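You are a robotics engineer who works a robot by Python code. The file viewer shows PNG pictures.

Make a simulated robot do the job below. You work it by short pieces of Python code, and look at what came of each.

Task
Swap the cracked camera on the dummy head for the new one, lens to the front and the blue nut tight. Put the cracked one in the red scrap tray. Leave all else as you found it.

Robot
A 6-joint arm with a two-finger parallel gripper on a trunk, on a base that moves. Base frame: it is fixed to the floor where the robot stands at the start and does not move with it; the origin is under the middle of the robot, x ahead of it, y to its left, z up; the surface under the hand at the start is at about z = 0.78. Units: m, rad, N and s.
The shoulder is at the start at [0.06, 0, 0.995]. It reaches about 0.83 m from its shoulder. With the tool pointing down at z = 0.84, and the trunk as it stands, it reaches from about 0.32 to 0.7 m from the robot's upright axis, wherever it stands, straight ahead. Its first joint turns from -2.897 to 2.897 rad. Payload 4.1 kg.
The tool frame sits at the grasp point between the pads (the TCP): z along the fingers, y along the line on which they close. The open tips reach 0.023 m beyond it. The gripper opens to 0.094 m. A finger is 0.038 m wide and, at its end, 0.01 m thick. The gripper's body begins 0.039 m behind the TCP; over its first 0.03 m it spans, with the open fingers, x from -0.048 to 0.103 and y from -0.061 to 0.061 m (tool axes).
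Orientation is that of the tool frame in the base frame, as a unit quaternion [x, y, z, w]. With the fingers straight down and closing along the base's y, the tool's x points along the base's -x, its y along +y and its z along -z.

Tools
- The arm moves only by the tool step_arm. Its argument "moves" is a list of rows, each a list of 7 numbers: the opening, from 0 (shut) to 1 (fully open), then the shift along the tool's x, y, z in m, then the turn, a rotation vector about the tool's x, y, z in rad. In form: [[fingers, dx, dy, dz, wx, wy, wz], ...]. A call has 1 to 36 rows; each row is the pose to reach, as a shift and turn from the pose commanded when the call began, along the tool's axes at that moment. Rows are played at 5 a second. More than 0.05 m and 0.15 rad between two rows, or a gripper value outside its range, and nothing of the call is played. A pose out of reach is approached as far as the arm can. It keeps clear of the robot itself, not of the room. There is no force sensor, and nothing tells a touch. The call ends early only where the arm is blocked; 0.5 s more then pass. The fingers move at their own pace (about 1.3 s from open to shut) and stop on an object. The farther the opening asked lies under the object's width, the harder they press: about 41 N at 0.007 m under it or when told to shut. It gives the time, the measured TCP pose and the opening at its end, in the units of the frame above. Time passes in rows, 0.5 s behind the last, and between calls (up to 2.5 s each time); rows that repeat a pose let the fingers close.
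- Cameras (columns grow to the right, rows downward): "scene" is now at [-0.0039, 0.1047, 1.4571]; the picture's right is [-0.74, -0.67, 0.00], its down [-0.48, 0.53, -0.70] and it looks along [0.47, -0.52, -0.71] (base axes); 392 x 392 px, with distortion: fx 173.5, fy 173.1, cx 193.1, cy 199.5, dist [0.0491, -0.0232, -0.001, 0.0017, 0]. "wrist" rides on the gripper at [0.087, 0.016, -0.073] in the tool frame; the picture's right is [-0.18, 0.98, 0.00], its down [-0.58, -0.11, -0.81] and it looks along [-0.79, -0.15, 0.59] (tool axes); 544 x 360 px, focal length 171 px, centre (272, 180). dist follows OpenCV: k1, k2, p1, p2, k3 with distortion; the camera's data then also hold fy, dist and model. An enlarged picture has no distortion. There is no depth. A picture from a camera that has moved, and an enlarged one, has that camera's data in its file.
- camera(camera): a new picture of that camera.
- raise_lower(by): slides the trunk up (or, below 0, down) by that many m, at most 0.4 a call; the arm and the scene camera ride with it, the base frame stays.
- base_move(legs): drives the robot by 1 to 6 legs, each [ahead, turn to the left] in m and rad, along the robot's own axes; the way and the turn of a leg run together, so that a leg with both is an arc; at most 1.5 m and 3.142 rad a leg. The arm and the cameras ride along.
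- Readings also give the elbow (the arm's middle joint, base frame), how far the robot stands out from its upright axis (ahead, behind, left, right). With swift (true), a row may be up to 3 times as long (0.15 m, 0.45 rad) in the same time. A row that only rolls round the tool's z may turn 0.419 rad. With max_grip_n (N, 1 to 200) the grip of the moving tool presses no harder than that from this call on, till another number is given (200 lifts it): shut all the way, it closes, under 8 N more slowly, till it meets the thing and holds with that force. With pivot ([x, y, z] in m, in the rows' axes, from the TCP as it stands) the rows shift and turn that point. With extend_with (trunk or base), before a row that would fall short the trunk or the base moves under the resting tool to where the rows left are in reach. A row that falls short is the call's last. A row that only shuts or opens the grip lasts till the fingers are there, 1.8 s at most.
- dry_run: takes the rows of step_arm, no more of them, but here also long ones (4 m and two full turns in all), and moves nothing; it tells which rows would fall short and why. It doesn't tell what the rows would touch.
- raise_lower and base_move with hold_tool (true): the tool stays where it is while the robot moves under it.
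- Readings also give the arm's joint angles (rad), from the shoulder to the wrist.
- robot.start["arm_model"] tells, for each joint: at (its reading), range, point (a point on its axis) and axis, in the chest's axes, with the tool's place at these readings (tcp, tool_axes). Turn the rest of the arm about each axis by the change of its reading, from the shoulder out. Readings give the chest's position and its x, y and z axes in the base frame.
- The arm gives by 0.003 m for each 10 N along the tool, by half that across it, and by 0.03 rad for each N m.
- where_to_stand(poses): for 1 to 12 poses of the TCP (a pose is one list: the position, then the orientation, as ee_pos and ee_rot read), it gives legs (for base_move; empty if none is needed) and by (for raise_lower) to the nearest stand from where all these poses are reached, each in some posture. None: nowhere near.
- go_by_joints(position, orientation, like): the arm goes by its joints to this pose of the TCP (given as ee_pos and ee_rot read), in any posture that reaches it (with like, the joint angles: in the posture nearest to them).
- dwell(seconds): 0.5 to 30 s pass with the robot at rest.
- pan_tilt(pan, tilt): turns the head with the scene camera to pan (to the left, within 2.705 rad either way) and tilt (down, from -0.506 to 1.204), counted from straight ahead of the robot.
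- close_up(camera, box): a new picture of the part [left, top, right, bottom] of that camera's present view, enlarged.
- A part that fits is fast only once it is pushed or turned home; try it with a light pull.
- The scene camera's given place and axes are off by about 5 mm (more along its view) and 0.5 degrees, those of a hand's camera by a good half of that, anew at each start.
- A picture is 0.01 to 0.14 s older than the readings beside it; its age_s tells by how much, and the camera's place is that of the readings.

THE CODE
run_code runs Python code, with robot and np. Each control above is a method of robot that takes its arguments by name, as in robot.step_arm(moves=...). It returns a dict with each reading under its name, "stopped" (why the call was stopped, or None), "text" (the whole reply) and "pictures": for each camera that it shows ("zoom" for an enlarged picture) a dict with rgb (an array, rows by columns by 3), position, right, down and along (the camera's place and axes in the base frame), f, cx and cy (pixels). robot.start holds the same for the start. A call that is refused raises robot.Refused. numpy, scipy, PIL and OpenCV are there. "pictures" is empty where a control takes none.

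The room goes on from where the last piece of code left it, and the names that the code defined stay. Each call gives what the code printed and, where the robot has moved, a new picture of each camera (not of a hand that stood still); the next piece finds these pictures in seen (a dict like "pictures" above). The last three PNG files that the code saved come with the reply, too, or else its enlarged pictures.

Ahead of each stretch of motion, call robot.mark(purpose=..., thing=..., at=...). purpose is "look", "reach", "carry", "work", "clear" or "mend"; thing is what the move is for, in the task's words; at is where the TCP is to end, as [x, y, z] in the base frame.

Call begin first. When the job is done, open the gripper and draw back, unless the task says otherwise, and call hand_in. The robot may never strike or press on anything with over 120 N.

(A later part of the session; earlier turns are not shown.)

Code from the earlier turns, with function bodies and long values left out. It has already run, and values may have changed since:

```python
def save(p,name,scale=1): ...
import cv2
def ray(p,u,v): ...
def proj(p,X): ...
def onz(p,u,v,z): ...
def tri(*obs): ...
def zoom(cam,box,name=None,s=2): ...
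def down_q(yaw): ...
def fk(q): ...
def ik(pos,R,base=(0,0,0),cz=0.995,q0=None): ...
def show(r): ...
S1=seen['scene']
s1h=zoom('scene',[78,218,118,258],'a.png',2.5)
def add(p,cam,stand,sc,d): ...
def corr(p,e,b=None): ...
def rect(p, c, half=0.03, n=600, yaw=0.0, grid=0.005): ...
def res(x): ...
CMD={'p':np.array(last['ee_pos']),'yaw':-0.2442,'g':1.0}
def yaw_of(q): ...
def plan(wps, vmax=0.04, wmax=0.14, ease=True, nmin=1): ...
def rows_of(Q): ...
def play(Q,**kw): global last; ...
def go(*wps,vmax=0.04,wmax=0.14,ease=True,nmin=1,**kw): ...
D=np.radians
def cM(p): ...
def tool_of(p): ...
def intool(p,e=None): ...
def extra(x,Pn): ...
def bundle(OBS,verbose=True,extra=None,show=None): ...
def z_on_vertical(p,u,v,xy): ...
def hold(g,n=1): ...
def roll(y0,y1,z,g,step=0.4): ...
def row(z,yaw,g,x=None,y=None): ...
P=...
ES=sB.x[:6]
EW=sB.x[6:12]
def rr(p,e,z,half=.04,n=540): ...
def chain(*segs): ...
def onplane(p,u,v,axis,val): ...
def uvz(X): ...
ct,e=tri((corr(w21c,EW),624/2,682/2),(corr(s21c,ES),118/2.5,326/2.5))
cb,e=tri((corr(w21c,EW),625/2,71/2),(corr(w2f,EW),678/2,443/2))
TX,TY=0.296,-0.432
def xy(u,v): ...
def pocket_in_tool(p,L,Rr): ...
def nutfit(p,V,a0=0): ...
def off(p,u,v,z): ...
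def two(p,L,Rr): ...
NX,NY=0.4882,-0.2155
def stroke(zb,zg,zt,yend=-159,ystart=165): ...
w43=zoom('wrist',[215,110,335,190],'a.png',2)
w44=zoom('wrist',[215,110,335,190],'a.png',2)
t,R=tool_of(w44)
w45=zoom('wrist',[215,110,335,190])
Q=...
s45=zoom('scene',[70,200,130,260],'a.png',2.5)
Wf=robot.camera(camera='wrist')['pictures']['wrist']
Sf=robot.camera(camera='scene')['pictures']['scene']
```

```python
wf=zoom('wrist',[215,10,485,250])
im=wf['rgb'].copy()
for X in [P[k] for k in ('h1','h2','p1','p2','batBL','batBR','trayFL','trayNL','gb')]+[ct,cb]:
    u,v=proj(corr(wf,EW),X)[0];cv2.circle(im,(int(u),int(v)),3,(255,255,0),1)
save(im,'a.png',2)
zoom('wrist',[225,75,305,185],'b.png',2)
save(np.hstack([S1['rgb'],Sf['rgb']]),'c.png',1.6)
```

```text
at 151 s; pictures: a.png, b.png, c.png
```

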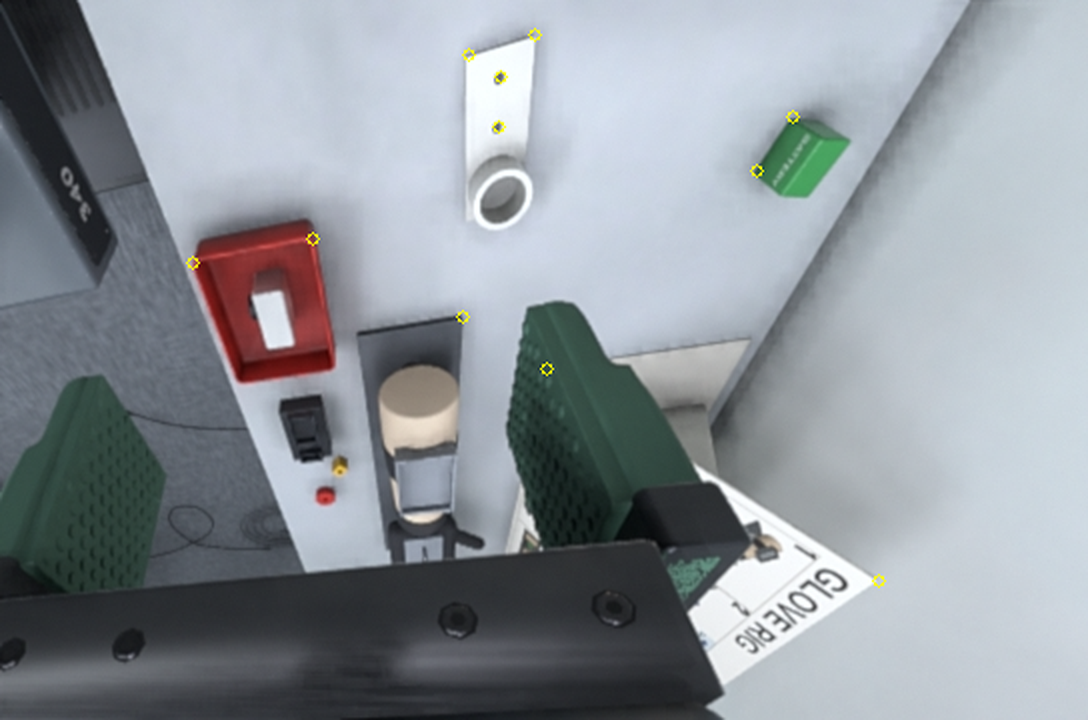

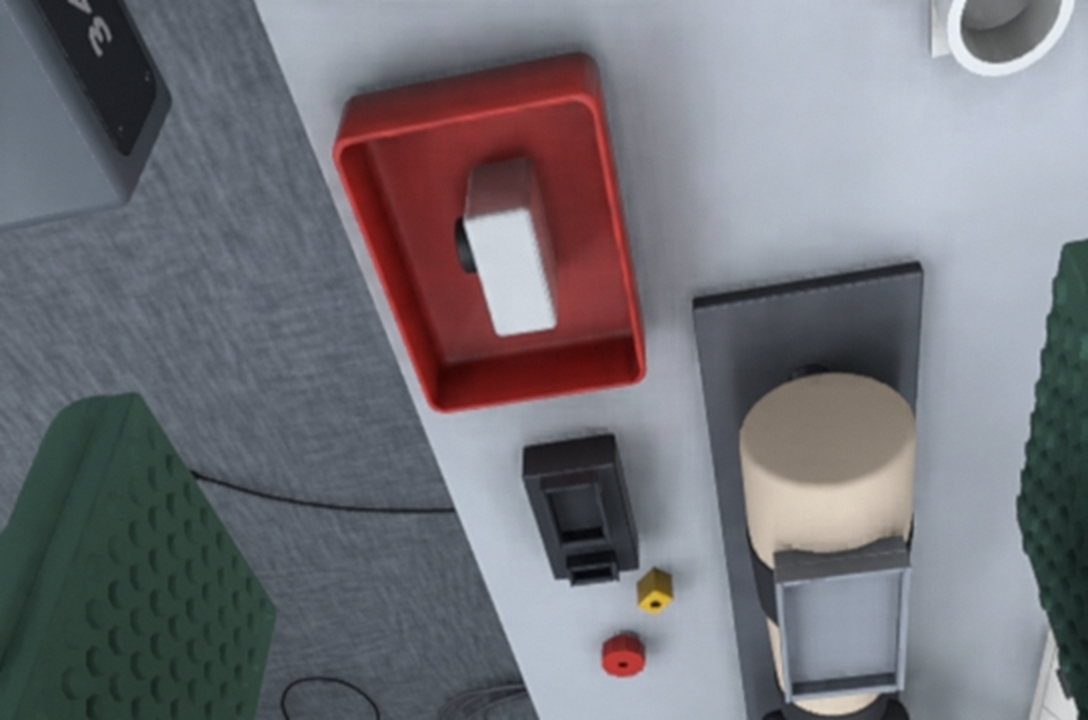

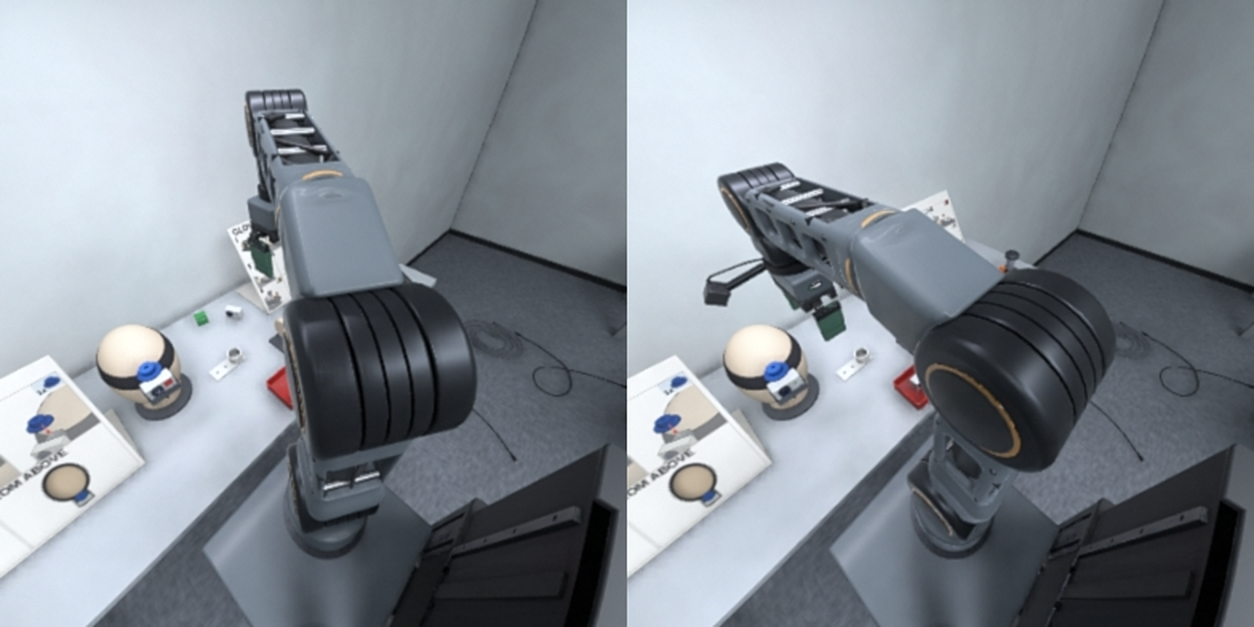

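Request:
hand_in()

```text
Handed in.
```

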